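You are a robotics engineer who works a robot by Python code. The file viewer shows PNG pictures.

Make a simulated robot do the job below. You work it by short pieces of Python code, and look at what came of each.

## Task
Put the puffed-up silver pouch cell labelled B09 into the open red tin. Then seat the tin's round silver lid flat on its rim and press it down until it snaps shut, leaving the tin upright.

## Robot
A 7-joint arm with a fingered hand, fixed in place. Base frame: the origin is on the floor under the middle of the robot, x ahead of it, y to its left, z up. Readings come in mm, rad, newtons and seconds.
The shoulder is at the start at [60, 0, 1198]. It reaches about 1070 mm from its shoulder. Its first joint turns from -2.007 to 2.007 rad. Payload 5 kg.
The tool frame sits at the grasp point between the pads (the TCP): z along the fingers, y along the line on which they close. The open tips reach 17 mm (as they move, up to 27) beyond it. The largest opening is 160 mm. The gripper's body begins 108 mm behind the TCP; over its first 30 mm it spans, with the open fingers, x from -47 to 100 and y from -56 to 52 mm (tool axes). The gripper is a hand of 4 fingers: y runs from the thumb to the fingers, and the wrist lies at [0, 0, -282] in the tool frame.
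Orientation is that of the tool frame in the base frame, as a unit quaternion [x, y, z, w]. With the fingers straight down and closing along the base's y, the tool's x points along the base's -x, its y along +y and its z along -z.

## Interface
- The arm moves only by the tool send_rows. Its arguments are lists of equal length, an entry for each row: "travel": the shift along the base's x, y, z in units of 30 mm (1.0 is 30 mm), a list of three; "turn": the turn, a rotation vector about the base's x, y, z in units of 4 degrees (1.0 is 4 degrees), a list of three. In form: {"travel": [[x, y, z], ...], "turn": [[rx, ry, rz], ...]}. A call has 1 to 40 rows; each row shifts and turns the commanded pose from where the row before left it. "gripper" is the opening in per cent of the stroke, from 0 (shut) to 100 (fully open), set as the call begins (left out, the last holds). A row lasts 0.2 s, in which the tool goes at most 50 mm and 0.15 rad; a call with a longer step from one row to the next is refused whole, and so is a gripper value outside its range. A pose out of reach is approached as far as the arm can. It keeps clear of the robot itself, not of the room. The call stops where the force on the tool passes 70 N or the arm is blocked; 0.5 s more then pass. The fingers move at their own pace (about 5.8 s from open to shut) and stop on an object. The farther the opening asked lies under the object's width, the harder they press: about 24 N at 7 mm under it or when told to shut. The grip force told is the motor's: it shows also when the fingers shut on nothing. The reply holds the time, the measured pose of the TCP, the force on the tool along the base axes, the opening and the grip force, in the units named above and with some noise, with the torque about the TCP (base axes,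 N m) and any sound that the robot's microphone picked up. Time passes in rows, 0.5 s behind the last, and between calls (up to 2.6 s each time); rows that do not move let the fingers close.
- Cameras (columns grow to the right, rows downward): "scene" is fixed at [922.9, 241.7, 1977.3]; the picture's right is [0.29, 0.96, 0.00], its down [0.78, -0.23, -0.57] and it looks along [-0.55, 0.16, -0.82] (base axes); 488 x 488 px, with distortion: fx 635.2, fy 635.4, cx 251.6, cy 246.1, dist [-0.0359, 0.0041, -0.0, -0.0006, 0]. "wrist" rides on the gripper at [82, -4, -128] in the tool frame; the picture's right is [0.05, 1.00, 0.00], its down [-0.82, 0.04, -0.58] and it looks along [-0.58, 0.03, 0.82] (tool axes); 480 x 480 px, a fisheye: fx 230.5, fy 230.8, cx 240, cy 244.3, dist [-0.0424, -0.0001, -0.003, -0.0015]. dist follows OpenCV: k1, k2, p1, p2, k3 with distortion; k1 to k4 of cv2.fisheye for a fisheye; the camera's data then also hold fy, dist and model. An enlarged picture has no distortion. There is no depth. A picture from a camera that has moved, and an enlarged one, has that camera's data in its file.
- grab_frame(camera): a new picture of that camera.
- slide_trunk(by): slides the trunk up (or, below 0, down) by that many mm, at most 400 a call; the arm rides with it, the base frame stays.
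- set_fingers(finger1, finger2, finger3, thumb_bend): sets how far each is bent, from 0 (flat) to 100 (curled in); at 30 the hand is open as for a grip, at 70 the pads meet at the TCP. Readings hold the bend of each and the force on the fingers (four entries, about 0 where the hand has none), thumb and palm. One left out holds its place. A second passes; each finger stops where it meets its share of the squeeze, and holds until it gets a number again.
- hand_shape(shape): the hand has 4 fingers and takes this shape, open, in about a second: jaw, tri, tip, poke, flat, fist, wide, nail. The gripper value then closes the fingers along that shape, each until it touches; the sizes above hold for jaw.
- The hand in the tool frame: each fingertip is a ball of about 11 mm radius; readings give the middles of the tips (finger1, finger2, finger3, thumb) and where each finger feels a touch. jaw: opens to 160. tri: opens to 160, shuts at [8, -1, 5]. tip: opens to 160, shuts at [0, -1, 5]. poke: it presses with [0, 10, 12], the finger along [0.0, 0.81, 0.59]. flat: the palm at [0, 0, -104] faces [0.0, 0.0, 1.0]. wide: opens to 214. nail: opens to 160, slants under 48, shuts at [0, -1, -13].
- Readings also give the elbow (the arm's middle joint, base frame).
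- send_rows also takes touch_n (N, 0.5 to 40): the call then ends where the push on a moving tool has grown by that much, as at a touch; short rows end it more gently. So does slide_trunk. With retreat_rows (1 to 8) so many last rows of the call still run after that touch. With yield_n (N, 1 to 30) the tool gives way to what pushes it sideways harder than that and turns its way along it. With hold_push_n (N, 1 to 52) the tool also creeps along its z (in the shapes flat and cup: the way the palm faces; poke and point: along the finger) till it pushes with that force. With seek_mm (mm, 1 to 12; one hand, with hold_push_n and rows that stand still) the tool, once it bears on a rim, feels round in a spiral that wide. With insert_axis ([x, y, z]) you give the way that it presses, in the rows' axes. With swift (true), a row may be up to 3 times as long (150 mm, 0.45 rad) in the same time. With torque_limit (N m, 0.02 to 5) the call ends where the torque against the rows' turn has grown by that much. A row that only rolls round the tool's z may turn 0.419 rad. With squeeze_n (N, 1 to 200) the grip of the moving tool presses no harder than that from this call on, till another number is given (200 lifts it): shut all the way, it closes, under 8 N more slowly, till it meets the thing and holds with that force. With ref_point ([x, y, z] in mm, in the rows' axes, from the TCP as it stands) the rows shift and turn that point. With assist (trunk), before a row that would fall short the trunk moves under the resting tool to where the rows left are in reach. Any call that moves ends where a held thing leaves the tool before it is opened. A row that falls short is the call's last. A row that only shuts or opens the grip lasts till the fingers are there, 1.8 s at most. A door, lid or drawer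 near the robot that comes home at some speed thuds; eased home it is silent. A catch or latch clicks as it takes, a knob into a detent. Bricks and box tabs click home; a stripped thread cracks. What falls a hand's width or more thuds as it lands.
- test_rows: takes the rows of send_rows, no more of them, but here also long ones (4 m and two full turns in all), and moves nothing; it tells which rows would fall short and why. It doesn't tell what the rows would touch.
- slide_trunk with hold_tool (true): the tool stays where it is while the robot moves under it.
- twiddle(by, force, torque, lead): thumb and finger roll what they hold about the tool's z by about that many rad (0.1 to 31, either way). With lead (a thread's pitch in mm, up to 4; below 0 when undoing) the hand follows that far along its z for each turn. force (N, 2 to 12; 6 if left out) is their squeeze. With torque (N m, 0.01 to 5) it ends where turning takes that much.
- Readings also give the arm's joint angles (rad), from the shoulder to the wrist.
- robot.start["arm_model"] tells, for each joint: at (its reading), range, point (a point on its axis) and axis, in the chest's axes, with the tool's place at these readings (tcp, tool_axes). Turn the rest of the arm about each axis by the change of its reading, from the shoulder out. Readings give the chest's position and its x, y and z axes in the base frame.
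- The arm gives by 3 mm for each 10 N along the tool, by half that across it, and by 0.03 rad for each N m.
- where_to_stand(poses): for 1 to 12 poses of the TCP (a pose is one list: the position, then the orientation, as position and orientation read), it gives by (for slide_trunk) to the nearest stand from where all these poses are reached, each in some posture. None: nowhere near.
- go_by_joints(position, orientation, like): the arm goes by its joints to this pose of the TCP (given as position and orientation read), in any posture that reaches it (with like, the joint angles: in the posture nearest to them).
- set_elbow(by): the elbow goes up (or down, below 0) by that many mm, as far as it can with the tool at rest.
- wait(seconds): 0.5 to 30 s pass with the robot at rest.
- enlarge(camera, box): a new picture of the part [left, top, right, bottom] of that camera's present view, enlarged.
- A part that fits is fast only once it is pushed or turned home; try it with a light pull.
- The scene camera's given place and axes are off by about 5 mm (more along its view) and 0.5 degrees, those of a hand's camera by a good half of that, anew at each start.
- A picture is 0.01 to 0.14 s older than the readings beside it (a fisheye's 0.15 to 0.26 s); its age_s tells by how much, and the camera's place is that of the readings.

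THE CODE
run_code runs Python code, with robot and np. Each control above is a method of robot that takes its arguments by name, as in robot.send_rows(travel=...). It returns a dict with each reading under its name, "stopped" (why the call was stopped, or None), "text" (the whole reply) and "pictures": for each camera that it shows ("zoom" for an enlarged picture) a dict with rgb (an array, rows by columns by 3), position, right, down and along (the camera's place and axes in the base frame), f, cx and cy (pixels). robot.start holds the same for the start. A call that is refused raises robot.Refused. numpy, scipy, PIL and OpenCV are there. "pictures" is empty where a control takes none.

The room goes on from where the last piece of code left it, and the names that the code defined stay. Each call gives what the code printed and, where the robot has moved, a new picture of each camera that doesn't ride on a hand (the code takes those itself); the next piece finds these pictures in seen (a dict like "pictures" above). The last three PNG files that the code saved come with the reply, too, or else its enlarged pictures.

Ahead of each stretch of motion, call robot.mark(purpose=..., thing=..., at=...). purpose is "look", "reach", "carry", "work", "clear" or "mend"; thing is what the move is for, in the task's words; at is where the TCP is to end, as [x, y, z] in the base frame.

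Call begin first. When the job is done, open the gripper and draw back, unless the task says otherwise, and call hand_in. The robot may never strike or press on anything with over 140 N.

Request:
begin()

```text
The code runs in /workdir/runs/start0.
t: 0.0
position: [149.7, 426.8, 1239.3]
orientation: [0.0, 1.0, 0.001, 0.0]
force: [-0.1, -0.5, 0.5]
ft_torque: [0.01, -0.02, 0.02]
grip_width: 160.3
grip_force: 0.1
shape: jaw
bend: [30.0, 30.0, 30.0, 30.0]
finger forces: [0.0, 0.0, 0.0, 0.0, 0.0, 0.0]
fingertips: [[29.9, 89.5, 7.5], [-0.6, 89.7, 7.0], [-30.0, 90.7, 7.0], [0.1, -91.8, 3.6]]
joint angles: [-1.192, 0.014, 0.175, 1.819, -0.461, 1.559, -0.663]
elbow: [72.5, 43.2, 1585.8]
trunk travel left (down, up): [-807.0, 183.0]
chest position: [-0.6, 0.2, 1198.1]
chest axes: [[1.0, 0.0004, 0.0], [-0.0004, 1.0, -0.0002], [0.0, 0.0002, 1.0]]
at 0 s; pictures: scene
```

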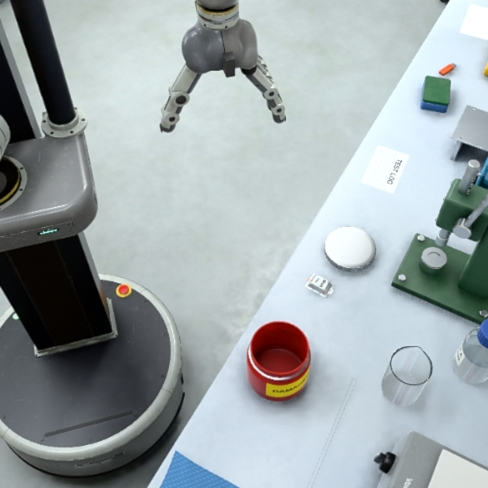

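```python
import numpy as np, cv2
from PIL import Image
print({k:v for k,v in robot.start.items() if k not in('pictures','text')})
p=robot.start['pictures']['scene']
print({k:v for k,v in p.items() if k!='rgb'})
def save(p,n,s=1):
    im=Image.fromarray(p['rgb'] if isinstance(p,dict) else p)
    if s!=1: im=im.resize((int(im.width*s),int(im.height*s)),Image.LANCZOS)
    im.save(n)
save(p,'s0.png',2)
z1=robot.enlarge(camera='scene',box=[230,210,410,410]); print(z1['text'])
save(z1['pictures']['zoom'],'z1.png',2)
z2=robot.enlarge(camera='scene',box=[290,255,350,315]); 
save(z2['pictures']['zoom'],'z2.png',2)
print({k:v for k,v in z2['pictures']['zoom'].items() if k!='rgb'}, z2['pictures']['zoom']['rgb'].shape)
```

```text
{'stopped': None, 't': 0.0, 'position': [149.7, 426.8, 1239.3], 'orientation': [0.0, 1.0, 0.001, 0.0], 'force': [-0.1, -0.5, 0.5], 'ft_torque': [0.01, -0.02, 0.02], 'grip_width': 160.3, 'grip_force': 0.1, 'shape': 'jaw', 'bend': [30.0, 30.0, 30.0, 30.0], 'finger forces': [0.0, 0.0, 0.0, 0.0, 0.0, 0.0], 'fingertips': [[29.9, 89.5, 7.5], [-0.6, 89.7, 7.0], [-30.0, 90.7, 7.0], [0.1, -91.8, 3.6]], 'joint angles': [-1.192, 0.014, 0.175, 1.819, -0.461, 1.559, -0.663], 'elbow': [72.5, 43.2, 1585.8], 'trunk travel left (down, up)': [-807.0, 183.0], 'chest position': [-0.6, 0.2, 1198.1], 'chest axes': [[1.0, 0.0004, 0.0], [-0.0004, 1.0, -0.0002], [0.0, 0.0002, 1.0]], 'arm_model': {'at': [-1.19119, 0.01431, 0.17453, 1.81933, -0.46112, 1.55788, -0.66323], 'range': [[-1.95477, 1.95477], [-0.31416, 2.70526], [-2.56563, 2.56563], [0.03491, 2.56563], [-2.86234, 2.86234], [-2.86234, 2.86234], [-3.00197, 3.00197]], 'point': [[60.0, -0.2, -99.9], [60.0, -0.2, 0.1], [60.6, 1.3, 116.1], [70.1, 43.6, 386.4], [96.9, 172.6, 391.9], [149.3, 425.4, 322.5], [149.3, 425.4, 252.5]],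 'axis': [[0.0, 0.0002, -1.0], [-0.9288, 0.3705, 0.0001], [0.0053, 0.0132, 0.9999], [-0.979, 0.2036, 0.0025], [0.196, 0.9456, -0.2595], [-0.6825, 0.5332, -0.5], [-0.0001, 0.0003, -1.0]], 'slides': [False, False, False, False, False, False, False], 'tcp': [149.3, 425.4, 40.8], 'tool_axes': [[-1.0, -0.0002, 0.0001], [-0.0002, 1.0, 0.0003], [-0.0001, 0.0003, -1.0]]}}
{'position': array([ 922.9,  241.7, 1977.3]), 'right': array([0.2855, 0.9584, 0.    ]), 'down': array([ 0.7849, -0.2338, -0.5738]), 'along': array([-0.5499,  0.1638, -0.819 ]), 'f': 635.2, 'cx': 251.6, 'cy': 246.1, 'fy': 635.4, 'dist': array([-0.0359,  0.0041, -0.    , -0.0006,  0.    ]), 'model': 'radial', 'age_s': 0.084}
2.43 times; it has an f, cx and cy of its own
{'position': array([ 922.9,  241.7, 1977.3]), 'right': array([0.2855, 0.9584, 0.    ]), 'down': array([ 0.7849, -0.2338, -0.5738]), 'along': array([-0.5499,  0.1638, -0.819 ]), 'f': 5153.5, 'cx': -311.6, 'cy': -72.0, 'age_s': 0.084} (488, 488, 3)
at 0 s; pictures: s0.png, z1.png, z2.png
```

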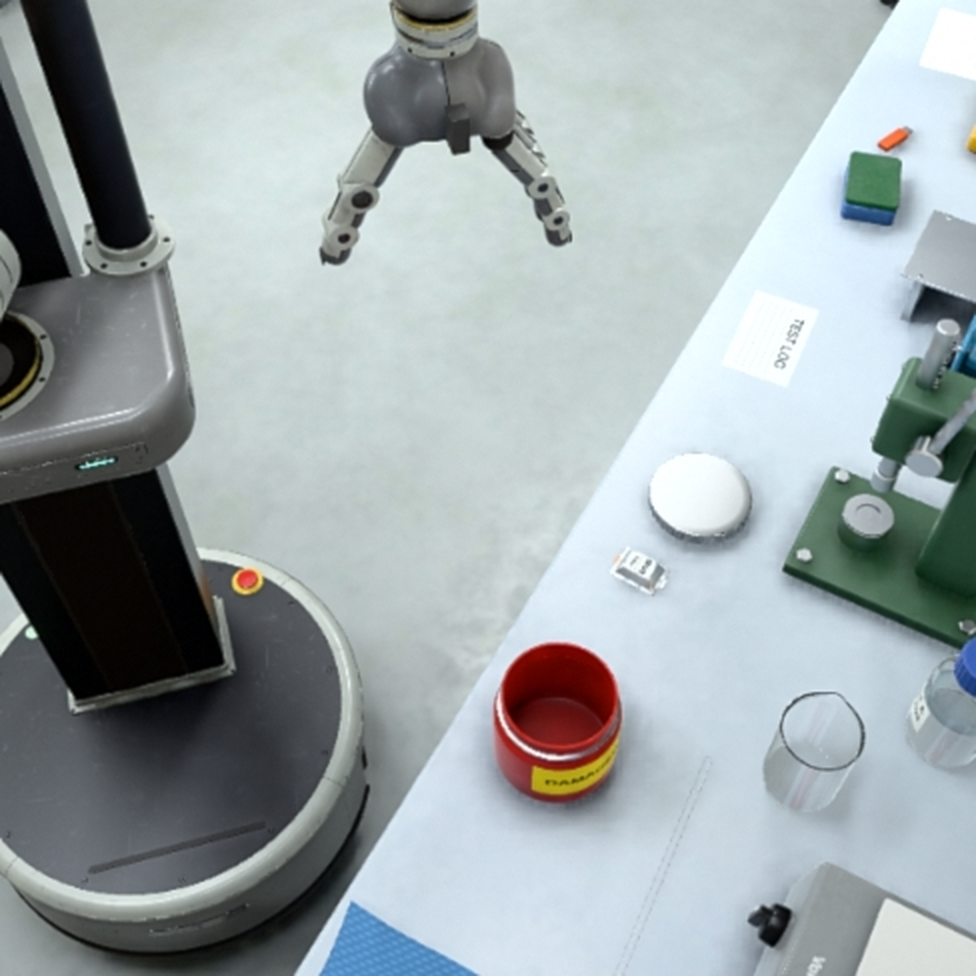

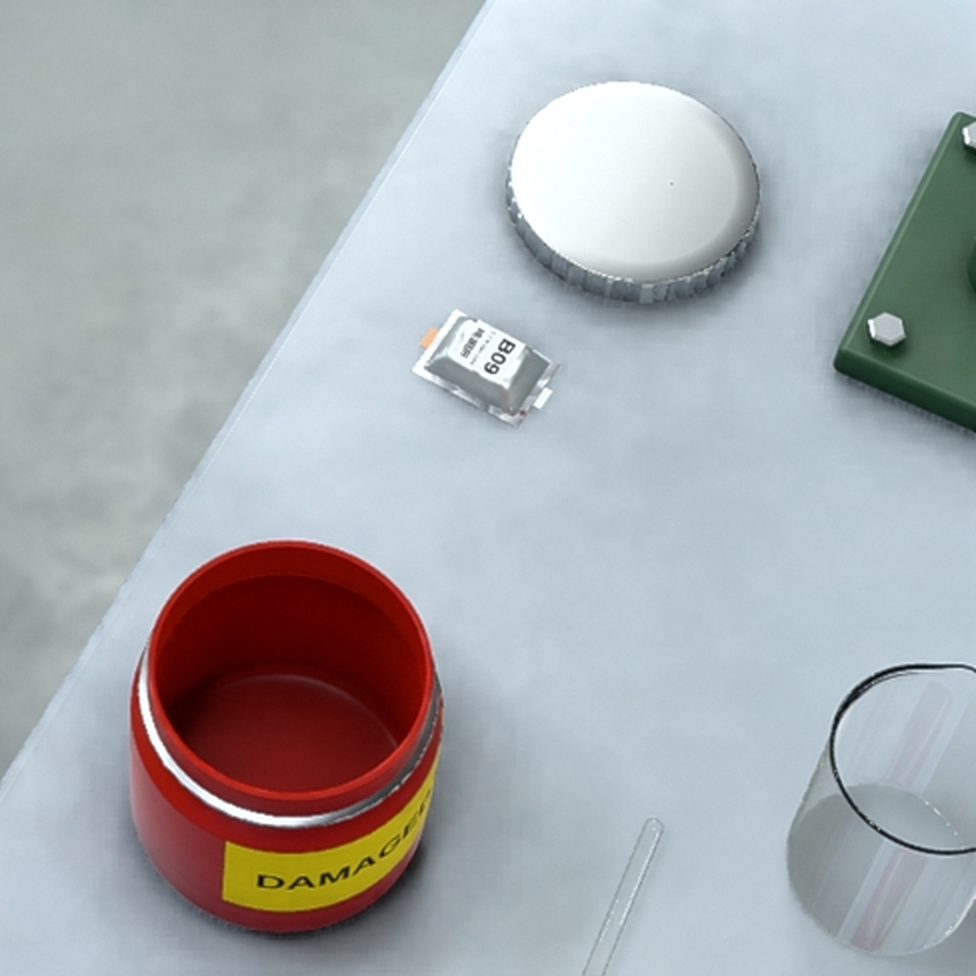

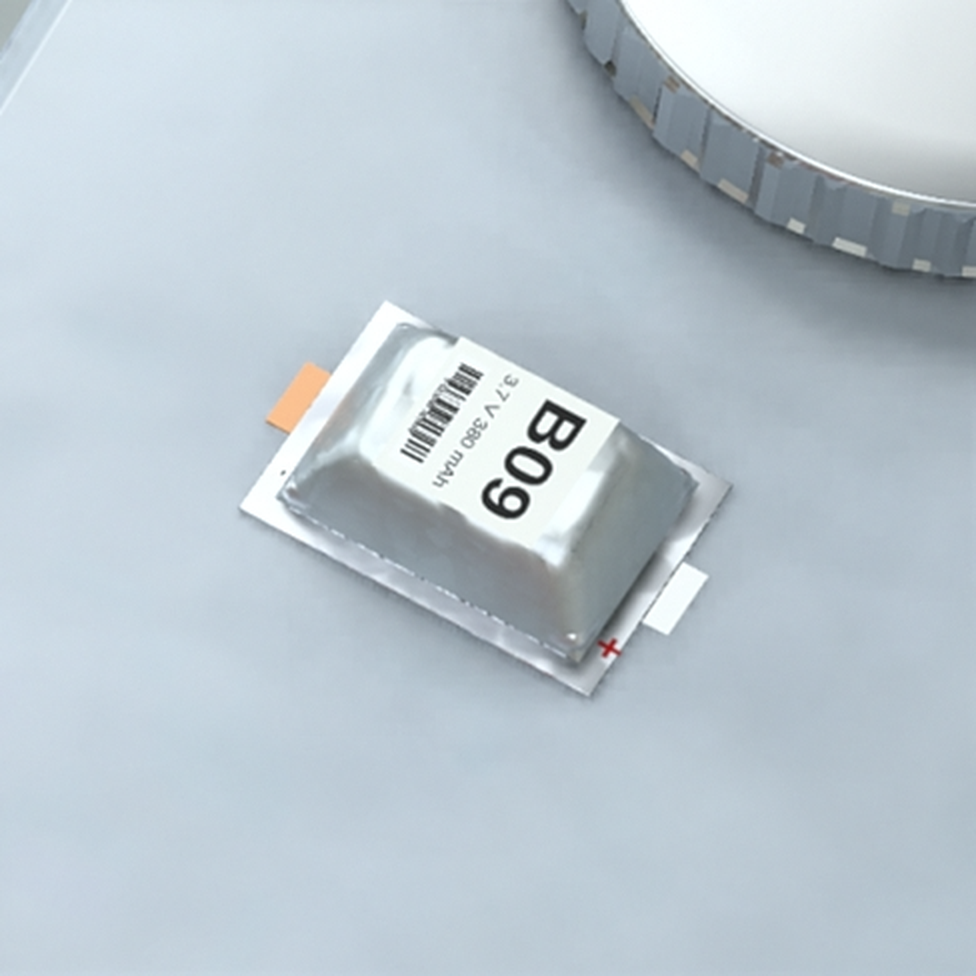

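```python
w0=robot.grab_frame(camera='wrist'); print(w0['text']); w0=w0['pictures']['wrist']
print({k:v for k,v in w0.items() if k!='rgb'})
save(w0,'w0.png',2)
zl=robot.enlarge(camera='scene',box=[310,208,390,288])['pictures']['zoom']; save(zl,'zl.png',2)
zt=robot.enlarge(camera='scene',box=[234,315,324,405])['pictures']['zoom']; save(zt,'zt.png',2)
zc=z2['pictures']['zoom']
```

```text
taken
{'position': array([  67.5,  421.1, 1365.8]), 'right': array([-0.0515,  0.9986, -0.0017]), 'down': array([0.8151, 0.043 , 0.5777]), 'along': array([ 0.577 ,  0.0282, -0.8162]), 'f': 230.5, 'cx': 240.0, 'cy': 244.3, 'fy': 230.8, 'dist': array([-0.0424, -0.0001, -0.003 , -0.0015]), 'model': 'fisheye', 'age_s': 0.219}
at 0 s; pictures: w0.png, zl.png, zt.png
```

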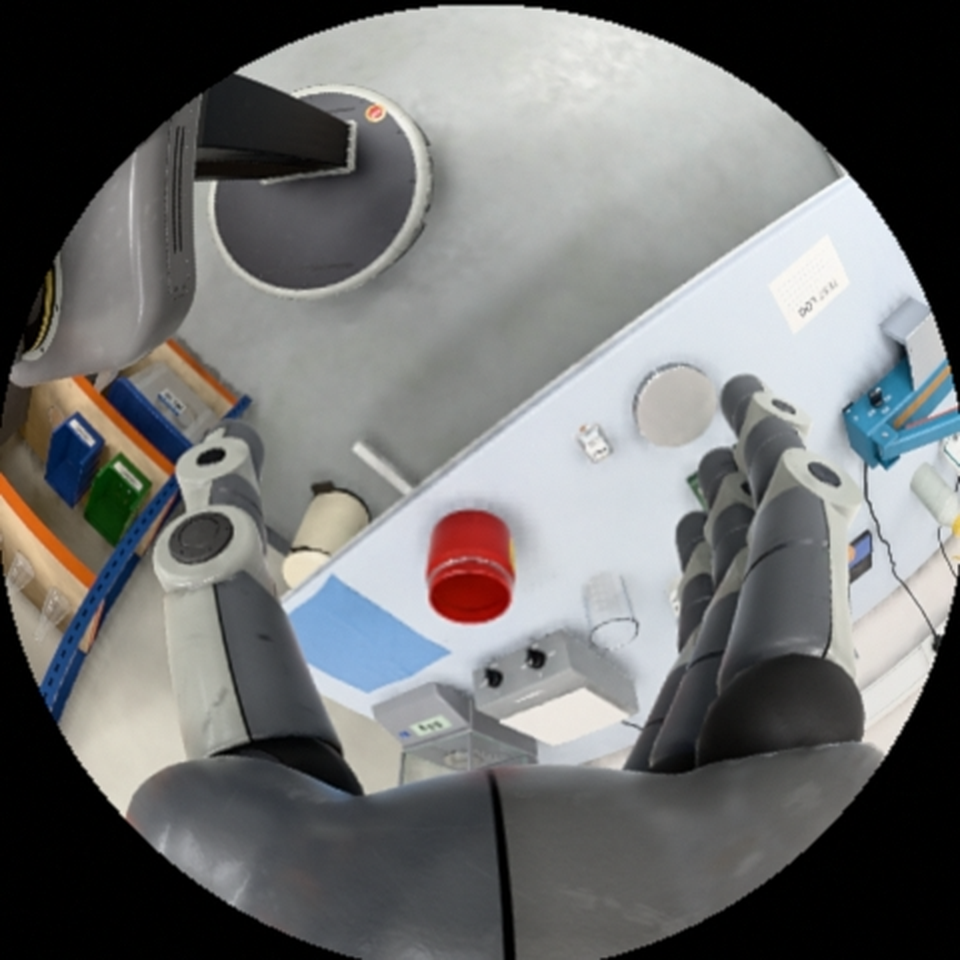

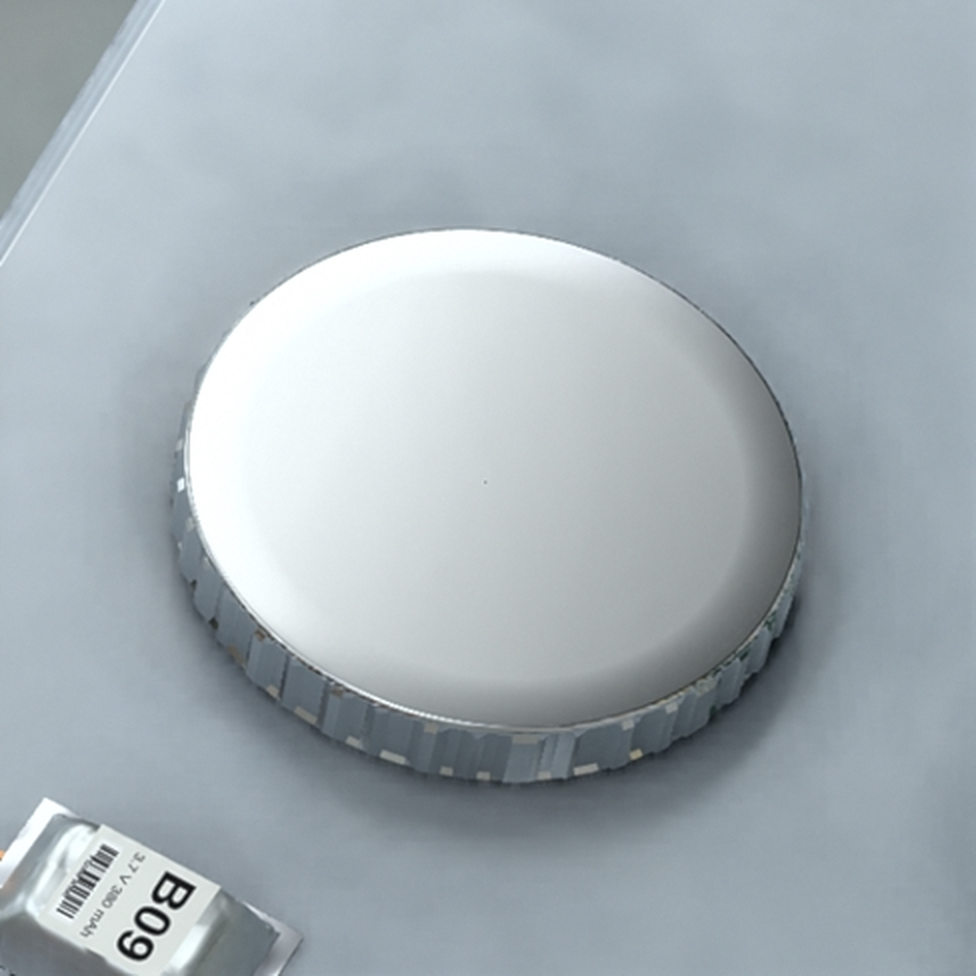

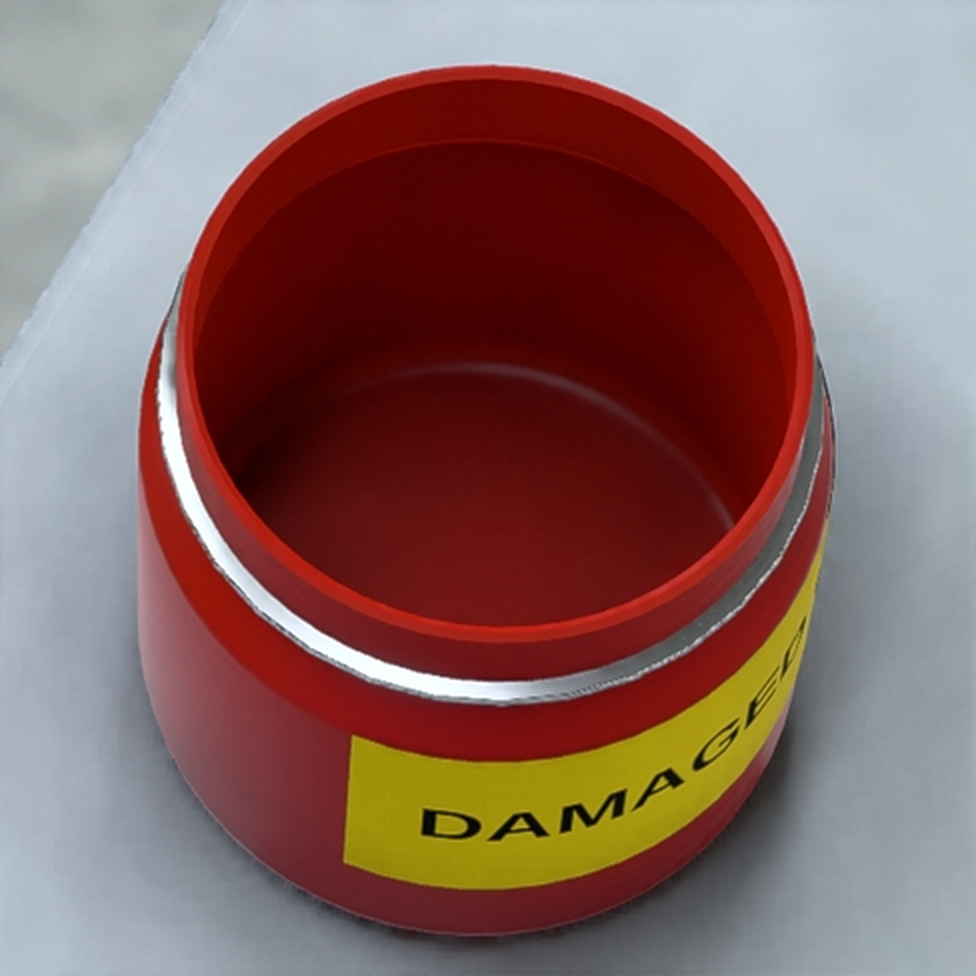

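```python
wc=robot.enlarge(camera='wrist',box=[272,170,368,266])['pictures']['zoom']; save(wc,'wc.png',2)
wt=robot.enlarge(camera='wrist',box=[196,243,276,323])['pictures']['zoom']; save(wt,'wt.png',2)
wp=robot.enlarge(camera='wrist',box=[365,105,445,185])['pictures']['zoom']; save(wp,'wp.png',2)
for q in (wc,wt,wp): print({k:v for k,v in q.items() if k!='rgb'}, q['rgb'].shape)
```

```text
{'position': array([  67.5,  421.1, 1365.8]), 'right': array([-0.0515,  0.9986, -0.0017]), 'down': array([0.8151, 0.043 , 0.5777]), 'along': array([ 0.577 ,  0.0282, -0.8162]), 'f': 918.0, 'cx': -129.0, 'cy': 367.1, 'age_s': 0.219} (480, 480, 3)
{'position': array([  67.5,  421.1, 1365.8]), 'right': array([-0.0515,  0.9986, -0.0017]), 'down': array([0.8151, 0.043 , 0.5777]), 'along': array([ 0.577 ,  0.0282, -0.8162]), 'f': 1304.2, 'cx': 264.6, 'cy': 7.3, 'age_s': 0.219} (480, 480, 3)
{'position': array([  67.5,  421.1, 1365.8]), 'right': array([-0.0515,  0.9986, -0.0017]), 'down': array([0.8151, 0.043 , 0.5777]), 'along': array([ 0.577 ,  0.0282, -0.8162]), 'f': 260.2, 'cx': -78.0, 'cy': 557.7, 'age_s': 0.219} (480, 480, 3)
at 0 s; pictures: wc.png, wt.png, wp.png
```

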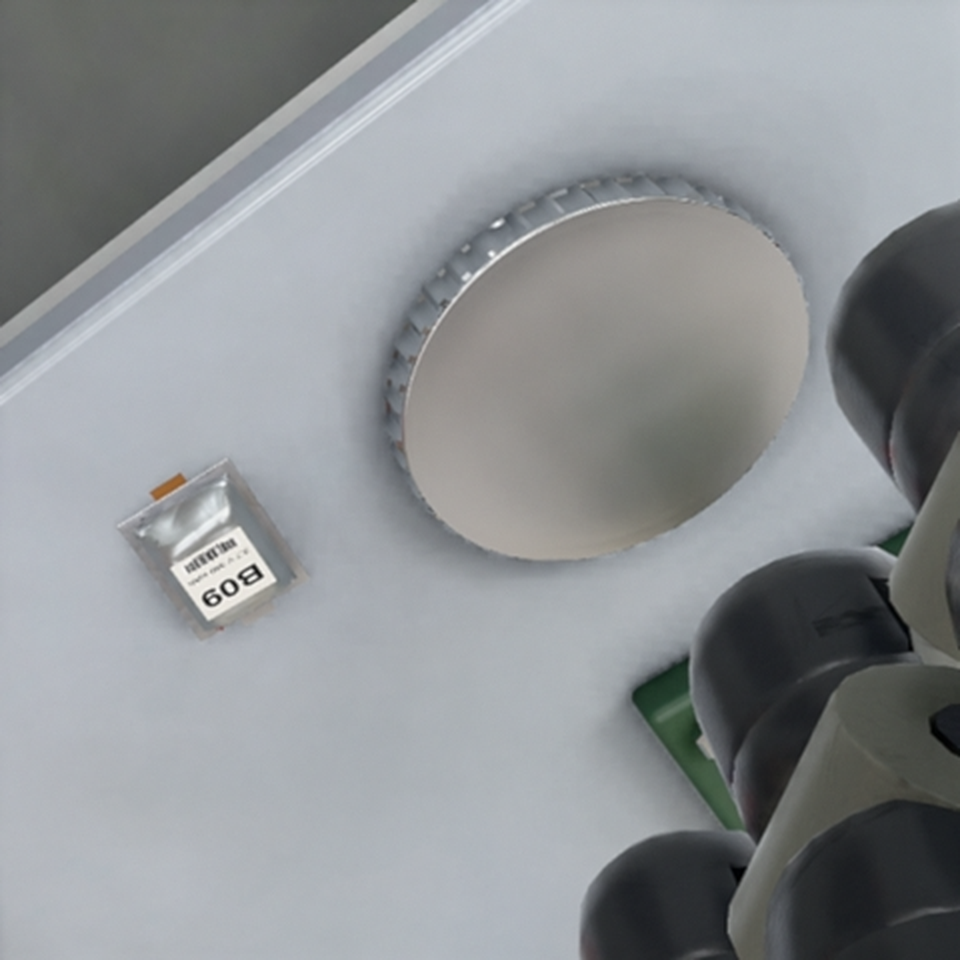

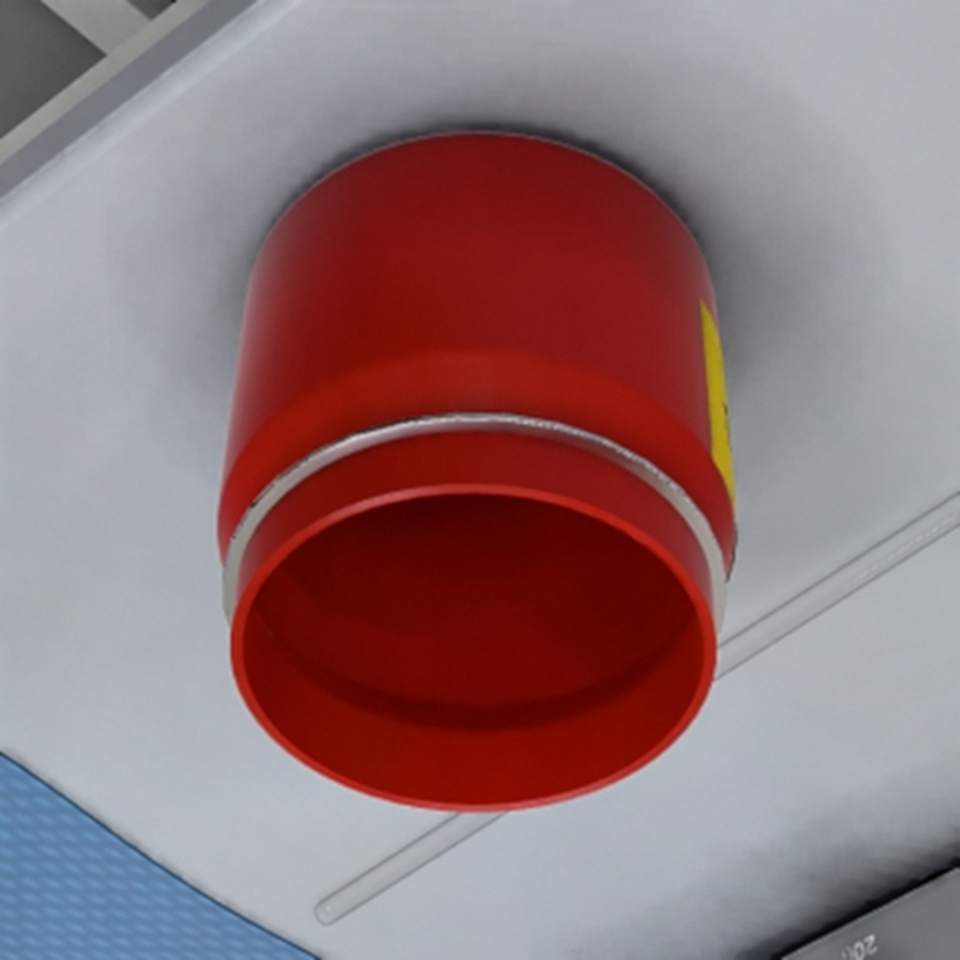

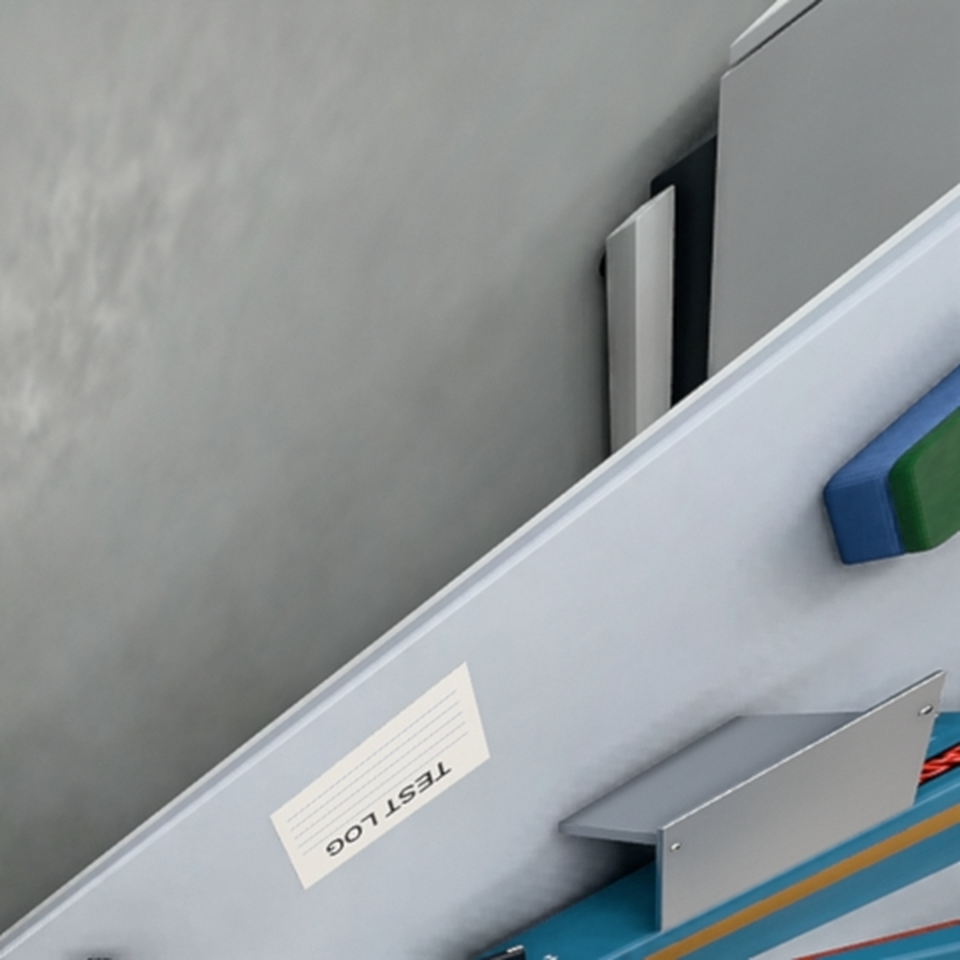

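```python
from scipy.optimize import least_squares
from scipy.spatial.transform import Rotation as Rot
np.set_printoptions(precision=2,suppress=True)
def ray(p,u,v,s=2):
    # u,v in picture scaled s times
    u=(u+.5)/s-.5; v=(v+.5)/s-.5
    x=(u-p['cx'])/p['f']; y=(v-p['cy'])/p.get('fy',p['f'])
    if p.get('model')=='fisheye':
        K=np.array([[p['f'],0,p['cx']],[0,p['fy'],p['cy']],[0,0,1.]])
        x,y=cv2.fisheye.undistortPoints(np.array([[[u,v]]],float),K,np.array(p['dist']))[0,0]
    elif p.get('model')=='radial':
        K=np.array([[p['f'],0,p['cx']],[0,p['fy'],p['cy']],[0,0,1.]])
        x,y=cv2.undistortPoints(np.array([[[u,v]]],float),K,np.array(p['dist']))[0,0]
    d=p['along']+x*p['right']+y*p['down']
    return np.array(p['position'],float),d/np.linalg.norm(d)
def tri(*rs):
    A=np.zeros((3,3));b=np.zeros(3)
    for o,d in rs:
        M=np.eye(3)-np.outer(d,d);A+=M;b+=M@o
    X=np.linalg.solve(A,b)
    return X,[round(float(np.linalg.norm(np.cross(X-o,d))),1) for o,d in rs]
def onz(r,z):
    o,d=r; return o+d*(z-o[2])/d[2]
def proj(p,X,s=2):
    X=np.atleast_2d(X)-p['position']
    x=X@p['right']/(X@p['along']); y=X@p['down']/(X@p['along'])
    if p.get('model')=='fisheye':
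        r=np.hypot(x,y);th=np.arctan(r);k=p['dist'];td=th*(1+k[0]*th**2+k[1]*th**4+k[2]*th**6+k[3]*th**8);x=x*td/r;y=y*td/r
    elif p.get('model')=='radial':
        r2=x*x+y*y;k=p['dist'];g=1+k[0]*r2+k[1]*r2*r2;x=x*g;y=y*g
    return (np.c_[x*p['f']+p['cx'],y*p.get('fy',p['f'])+p['cy']]+.5)*s-.5
cs=[(387,301),(240,508),(590,695),(733,486)]
cw=[(228,458),(116,526),(199,640),(311,576)]
for a,b in zip(cs,cw): print(tri(ray(zc,*a),ray(wc,*b)))
print('label',[tri(ray(zc,*a),ray(wc,*b)) for a,b in [((460,337),(240,526)),((621,421),(276,580)),((530,463),(232,585))]])
rim_s=[(490,65),(300,127),(181,330),(210,470),(330,592),(520,641),(700,585),(815,370),(760,185),(640,97)]
rim_w=[(231,648),(474,484),(717,655),(474,812),(300,540),(650,543),(300,762),(650,765)]
def fitc(pts):
    pts=np.array(pts)[:,:2]
    r=least_squares(lambda q:np.hypot(*(pts-q[:2]).T)-q[2],[*pts.mean(0),40]);return r.x,np.std(r.fun)
for z in range(940,1060,10):
    print(z,fitc([onz(ray(zt,*a),z) for a in rim_s]),fitc([onz(ray(wt,*a),z) for a in rim_w]))
zp=robot.enlarge(camera='scene',box=[350,135,420,205])['pictures']['zoom']; save(zp,'zp.png',2)
```

```text
(array([296.14, 564.48, 895.49]), [5.1, 5.1])
(array([319.54, 536.82, 895.24]), [4.9, 4.9])
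(array([356.75, 568.44, 895.69]), [4.8, 4.8])
(array([333.19, 596.54, 895.15]), [5.4, 5.4])
label [(array([310.8 , 567.89, 908.1 ]), [5.4, 5.4]), (array([327.76, 582.23, 908.05]), [5.0, 5.0]), (array([330.17, 569.81, 907.8 ]), [5.3, 5.3])]
940 (array([452.9 , 435.19,  52.78]), np.float64(0.4050461027919065)) (array([560.11, 432.31,  58.48]), np.float64(0.6223368319700208))
950 (array([457.43, 433.32,  52.27]), np.float64(0.40114129123504644)) (array([548.54, 432.05,  57.1 ]), np.float64(0.6077211243145568))
960 (array([461.96, 431.46,  51.76]), np.float64(0.39723647967818926)) (array([536.97, 431.78,  55.73]), np.float64(0.5931054166590862))
970 (array([466.49, 429.59,  51.26]), np.float64(0.39333166812136816)) (array([525.4 , 431.52,  54.36]), np.float64(0.578489709003601))
980 (array([471.02, 427.73,  50.75]), np.float64(0.3894268565645012)) (array([513.83, 431.26,  52.98]), np.float64(0.5638740013481269))
990 (array([475.56, 425.86,  50.24]), np.float64(0.3855220450076539)) (array([502.26, 430.99,  51.61]), np.float64(0.5492582936926547))
1000 (array([480.09, 424.  ,  49.73]), np.float64(0.38161723345080945)) (array([490.69, 430.73,  50.24]), np.float64(0.5346425860372004))
1010 (array([484.62, 422.13,  49.22]), np.float64(0.37771242189395976)) (array([479.13, 430.47,  48.86]), np.float64(0.5200268783817169))
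1020 (array([489.15, 420.27,  48.71]), np.float64(0.37380761033709825)) (array([467.56, 430.2 ,  47.49]), np.float64(0.505411170726256))
1030 (array([493.68, 418.4 ,  48.2 ]), np.float64(0.369902798780257)) (array([455.99, 429.94,  46.12]), np.float64(0.4907954630707625))
1040 (array([498.21, 416.54,  47.69]), np.float64(0.3659979872234217)) (array([444.42, 429.68,  44.74]), np.float64(0.47617975541529545))
1050 (array([502.74, 414.67,  47.19]), np.float64(0.36209317566655236)) (array([432.85, 429.41,  43.37]), np.float64(0.46156404775982035))
at 0 s; pictures: zp.png
```

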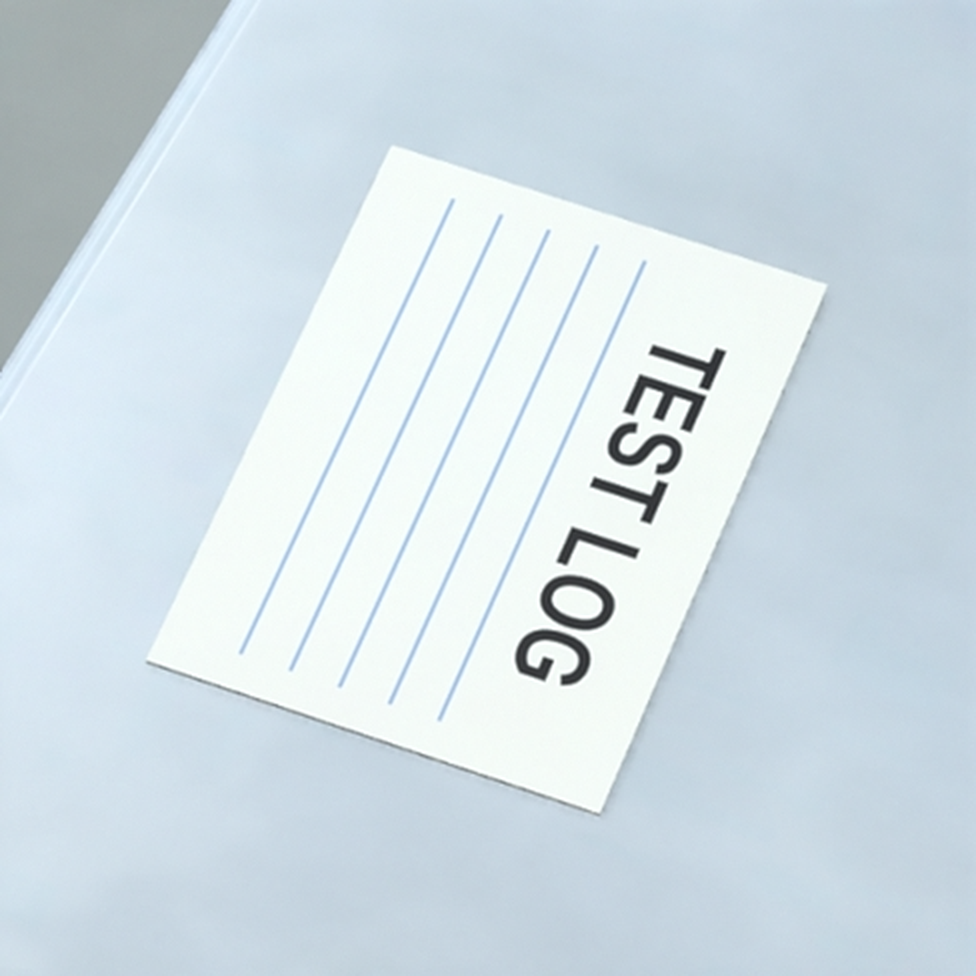

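```python
ps=[(392,145),(146,661),(601,813),(827,284)]
pw=[(466,661),(270,816),(305,889),(490,755)]
for a,b in zip(ps,pw): print(tri(ray(zp,*a),ray(wp,*b)))
lid_s=[(470,229),(320,262),(215,355),(187,460),(222,575),(340,683),(520,727),(680,693),(780,595),(802,490),(750,355),(620,259)]
lid_w=[(404,430),(430,335),(500,257),(580,213),(660,198),(740,217),(800,285),(806,360),(760,455),(680,523),(565,560),(460,538)]
for z in range(895,925,4):
    print(z,fitc([onz(ray(zl,*a),z) for a in lid_s]),fitc([onz(ray(wc,*a),z) for a in lid_w]))
zh=robot.enlarge(camera='scene',box=[150,0,300,150])['pictures']['zoom']
def toolR(r): return Rot.from_quat(r['orientation']).as_matrix()
def tips(r): return np.array(r['position'])+np.array(r['fingertips'])@toolR(r).T
def over(p,X,n,s=2,rad=None):
    im=cv2.resize(p['rgb'],None,fx=s,fy=s,interpolation=cv2.INTER_CUBIC)
    for x,u in zip(np.atleast_2d(X),proj(p,X,s)):
        rr=2 if rad is None else rad*p['f']*s/((x-p['position'])@p['along'])
        if np.all(np.abs(u)<5000): cv2.circle(im,(int(u[0]*16),int(u[1]*16)),int(rr*16),(0,255,0),1,cv2.LINE_AA,4)
    save(im,n)
over(zh,tips(robot.start),'zh.png',rad=11)
over(w0,tips(robot.start),'w0o.png',rad=11)
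```

```text
(array([  0.9 , 830.36, 898.61]), [6.7, 6.7])
(array([ 95.45, 748.03, 896.35]), [6.4, 6.4])
(array([145.84, 805.21, 896.52]), [6.2, 6.2])
(array([ 49.99, 888.03, 897.12]), [6.6, 6.6])
895 (array([256.64, 655.09,  52.34]), np.float64(0.22480408953119774)) (array([271.14, 669.31,  53.96]), np.float64(0.3319127863100514))
899 (array([259.1 , 653.56,  52.15]), np.float64(0.22397325117018316)) (array([269.41, 667.2 ,  53.5 ]), np.float64(0.32909279662178187))
903 (array([261.56, 652.03,  51.96]), np.float64(0.2231424128091847)) (array([267.68, 665.09,  53.04]), np.float64(0.32627280693348193))
907 (array([264.02, 650.5 ,  51.76]), np.float64(0.2223115744481775)) (array([265.95, 662.98,  52.59]), np.float64(0.32345281724521413))
911 (array([266.48, 648.98,  51.57]), np.float64(0.22148073608714222)) (array([264.22, 660.87,  52.13]), np.float64(0.32063282755693917))
915 (array([268.95, 647.45,  51.38]), np.float64(0.22064989772614352)) (array([262.49, 658.76,  51.67]), np.float64(0.3178128378686518))
919 (array([271.41, 645.92,  51.18]), np.float64(0.21981905936510676)) (array([260.76, 656.65,  51.21]), np.float64(0.31499284818039397))
923 (array([273.87, 644.39,  50.99]), np.float64(0.21898822100409024)) (array([259.03, 654.55,  50.75]), np.float64(0.31217285849212334))
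at 0 s; pictures: zh.png, w0o.png
```

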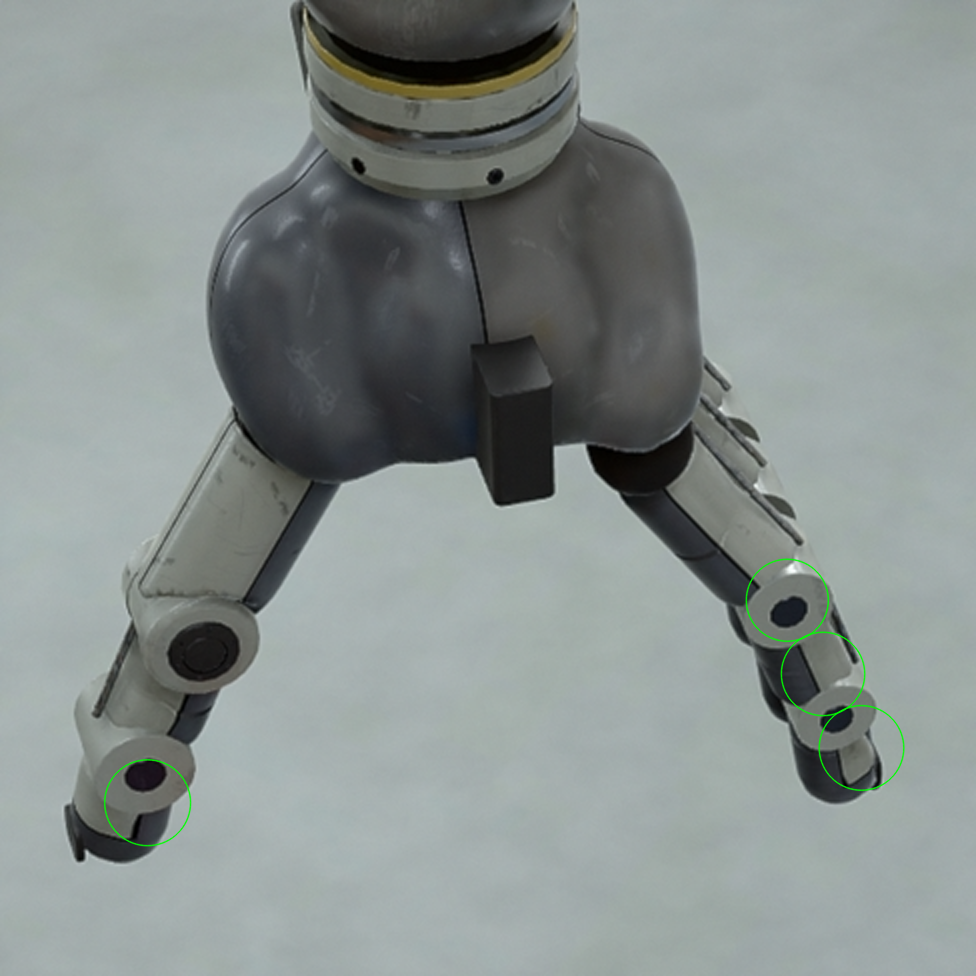

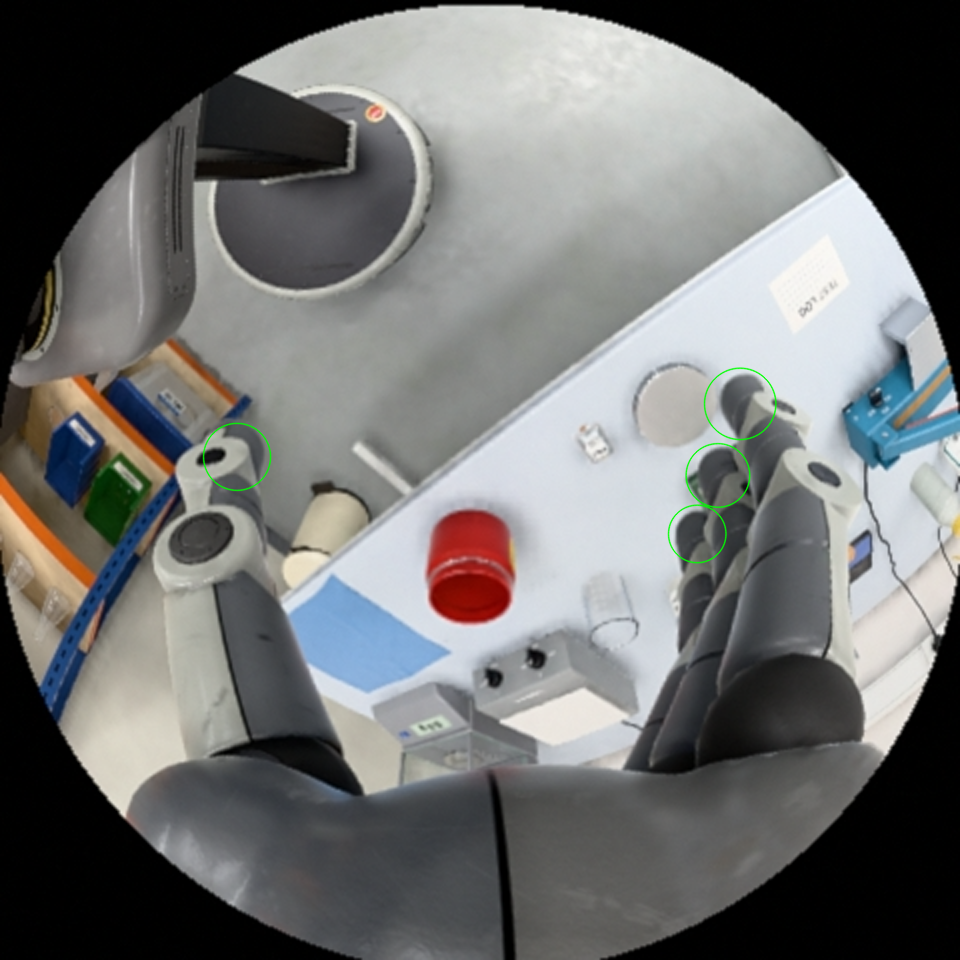

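```python
def Rdown(yaw): return Rot.from_euler('z',yaw,degrees=True)*Rot.from_quat([0,1,0,0])
last=robot.start
def show(r):
    for k in ('stopped','t','position','orientation','force','ft_torque','grip_width','grip_force','bend','finger forces','fingertips'):
        print(k,r.get(k),end='; ')
    print('\n',{k:v for k,v in r.items() if k not in robot.start})
def rows(P,R=None,n=None,via=None,frm=None,vmax=38,wmax=0.11):
    frm=frm or last
    p0=np.array(frm['position'],float);R0=Rot.from_quat(frm['orientation']);P=np.array(P,float)
    rv=np.zeros(3) if R is None else (R*R0.inv()).as_rotvec()
    ctrl=[p0]+[np.array(v,float) for v in (via or [])]+[P]
    from math import comb
    m=len(ctrl)-1;t=np.linspace(0,1,400)[:,None]
    C=sum(comb(m,i)*t**i*(1-t)**(m-i)*ctrl[i] for i in range(m+1))
    L=np.r_[0,np.cumsum(np.linalg.norm(np.diff(C,axis=0),axis=1))]
    if n is None: n=int(max(2,np.ceil(1.5*L[-1]/vmax),np.ceil(1.5*np.linalg.norm(rv)/wmax)))
    u=np.linspace(0,1,n+1);s=3*u**2-2*u**3
    pts=np.c_[[np.interp(s*L[-1],L,C[:,k]) for k in range(3)]].T
    return dict(travel=(np.diff(pts,axis=0)/30).tolist(),turn=(np.diff(s)[:,None]*np.degrees(rv)/4).tolist())
def go(P,R=None,n=None,via=None,vmax=38,**kw):
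    global last
    last=robot.send_rows(**rows(P,R,n,via,vmax=vmax),**kw); show(last); return last
P1=[327,571,1010]
print(robot.test_rows(**rows(P1,Rdown(40.2),n=18))['text'])
robot.mark(purpose='reach',thing='pouch cell B09',at=[327,571,917])
last=robot.hand_shape(shape='tip'); show(last)
r_tipopen=last
zh1=robot.enlarge(camera='scene',box=[150,0,320,170])['pictures']['zoom']; save(zh1,'zh1.png',2)
go(P1,Rdown(40.2),n=18,via=[[300,550,1200]],gripper=32)
r1=last
w1=robot.grab_frame(camera='wrist')['pictures']['wrist']; over(w1,tips(last),'w1.png',rad=11)
```

```text
every row is in reach
fingertips at the last pose, as now bent (base frame): [[245.0, 619.0, 1002.0], [268.0, 639.0, 1002.0], [291.0, 658.0, 1002.0], [386.0, 500.0, 1006.0]]
stopped None; t 0.9; position [149.9, 426.8, 1239.3]; orientation [0.0, 1.0, 0.001, 0.0]; force [-0.3, 0.5, -1.1]; ft_torque [0.0, -0.01, 0.03]; grip_width 160.3; grip_force 0.1; bend [3.0, 30.0, 3.0, 25.0]; finger forces [0.0, 0.0, 0.0, 0.0, 0.1, 0.1]; fingertips [[30.2, 122.3, -12.4], [-0.6, 89.7, 7.0], [-29.7, 122.1, -11.7], [0.3, -93.1, 3.8]]; 
 {}
stopped None; t 5.0; position [327.2, 569.7, 1009.7]; orientation [-0.344, 0.939, 0.0, -0.001]; force [-0.3, 1.1, 1.2]; ft_torque [-0.01, 0.01, 0.02]; grip_width 50.3; grip_force 0.1; bend [2.0, 58.0, 2.0, 57.0]; finger forces [0.0, 0.0, 0.1, 0.1, 0.0, 0.1]; fingertips [[29.7, 123.3, -13.4], [-0.3, 35.4, 5.8], [-30.4, 122.7, -13.4], [0.0, -38.1, 4.0]]; 
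 {"joints allow a turn about the tool's z of": [5.236, -1.92]}
at 5 s; pictures: scene, zh1.png, w1.png
```

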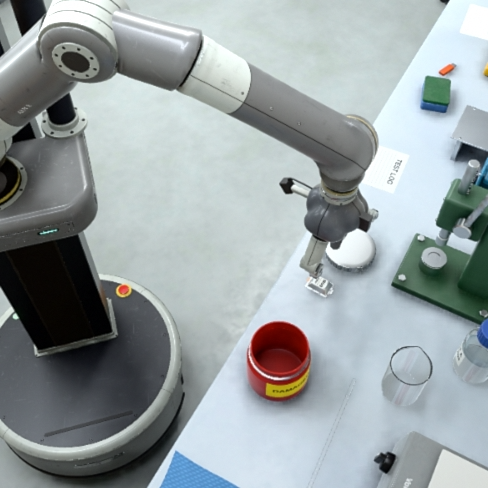

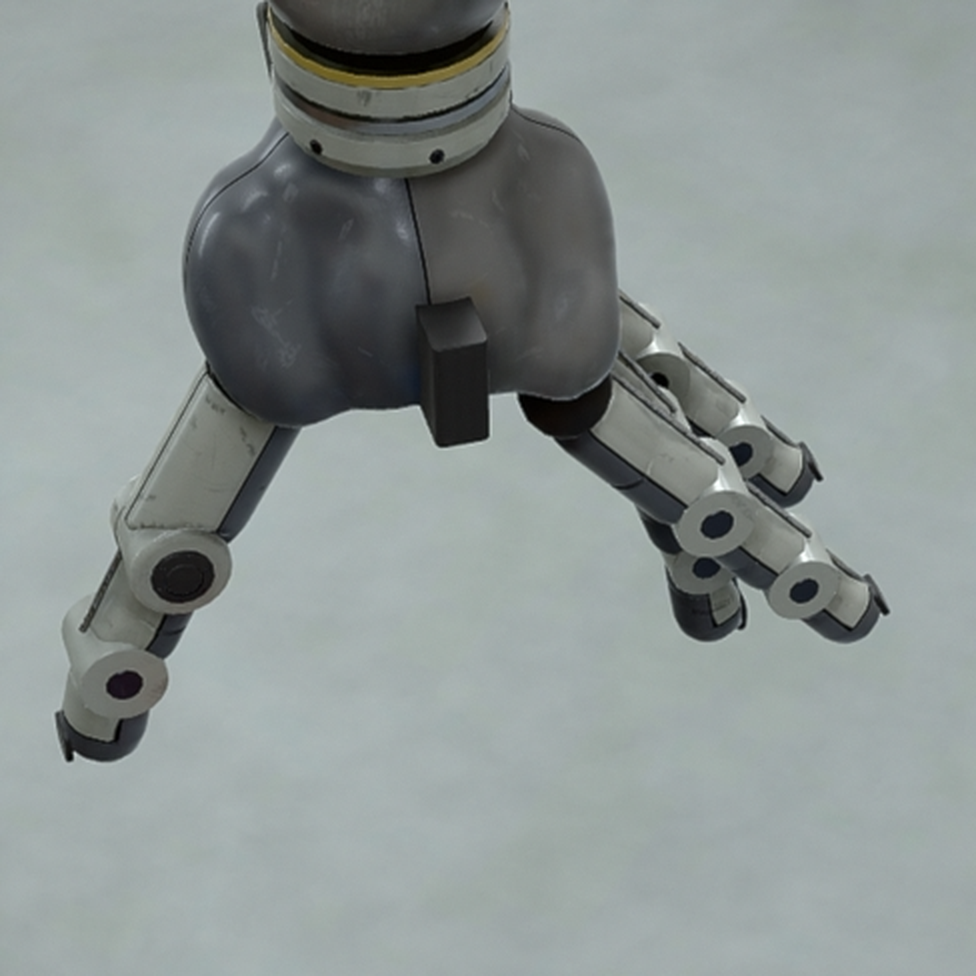

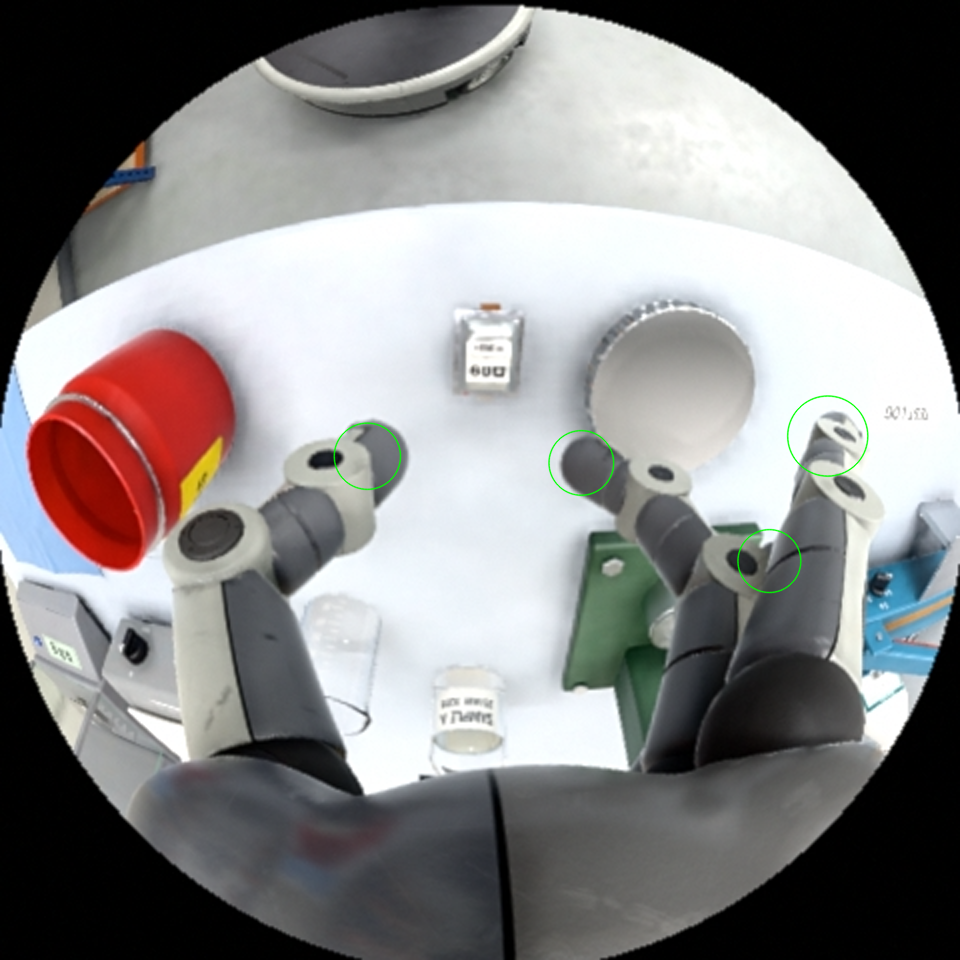

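```python
wc1=robot.enlarge(camera='wrist',box=[209,140,279,210])['pictures']['zoom']; save(wc1,'wc1.png',2)
wl1=robot.enlarge(camera='wrist',box=[283,140,388,245])['pictures']['zoom']; save(wl1,'wl1.png',2)
wt1=robot.enlarge(camera='wrist',box=[5,160,135,290])['pictures']['zoom']; save(wt1,'wt1.png',2)
wp1=robot.enlarge(camera='wrist',box=[420,165,476,221])['pictures']['zoom']
zh2=robot.enlarge(camera='scene',box=[270,170,400,300])['pictures']['zoom']
wf1=robot.enlarge(camera='wrist',box=[130,150,360,380])['pictures']['zoom']
```

```text
at 5 s; pictures: wc1.png, wl1.png, wt1.png
```

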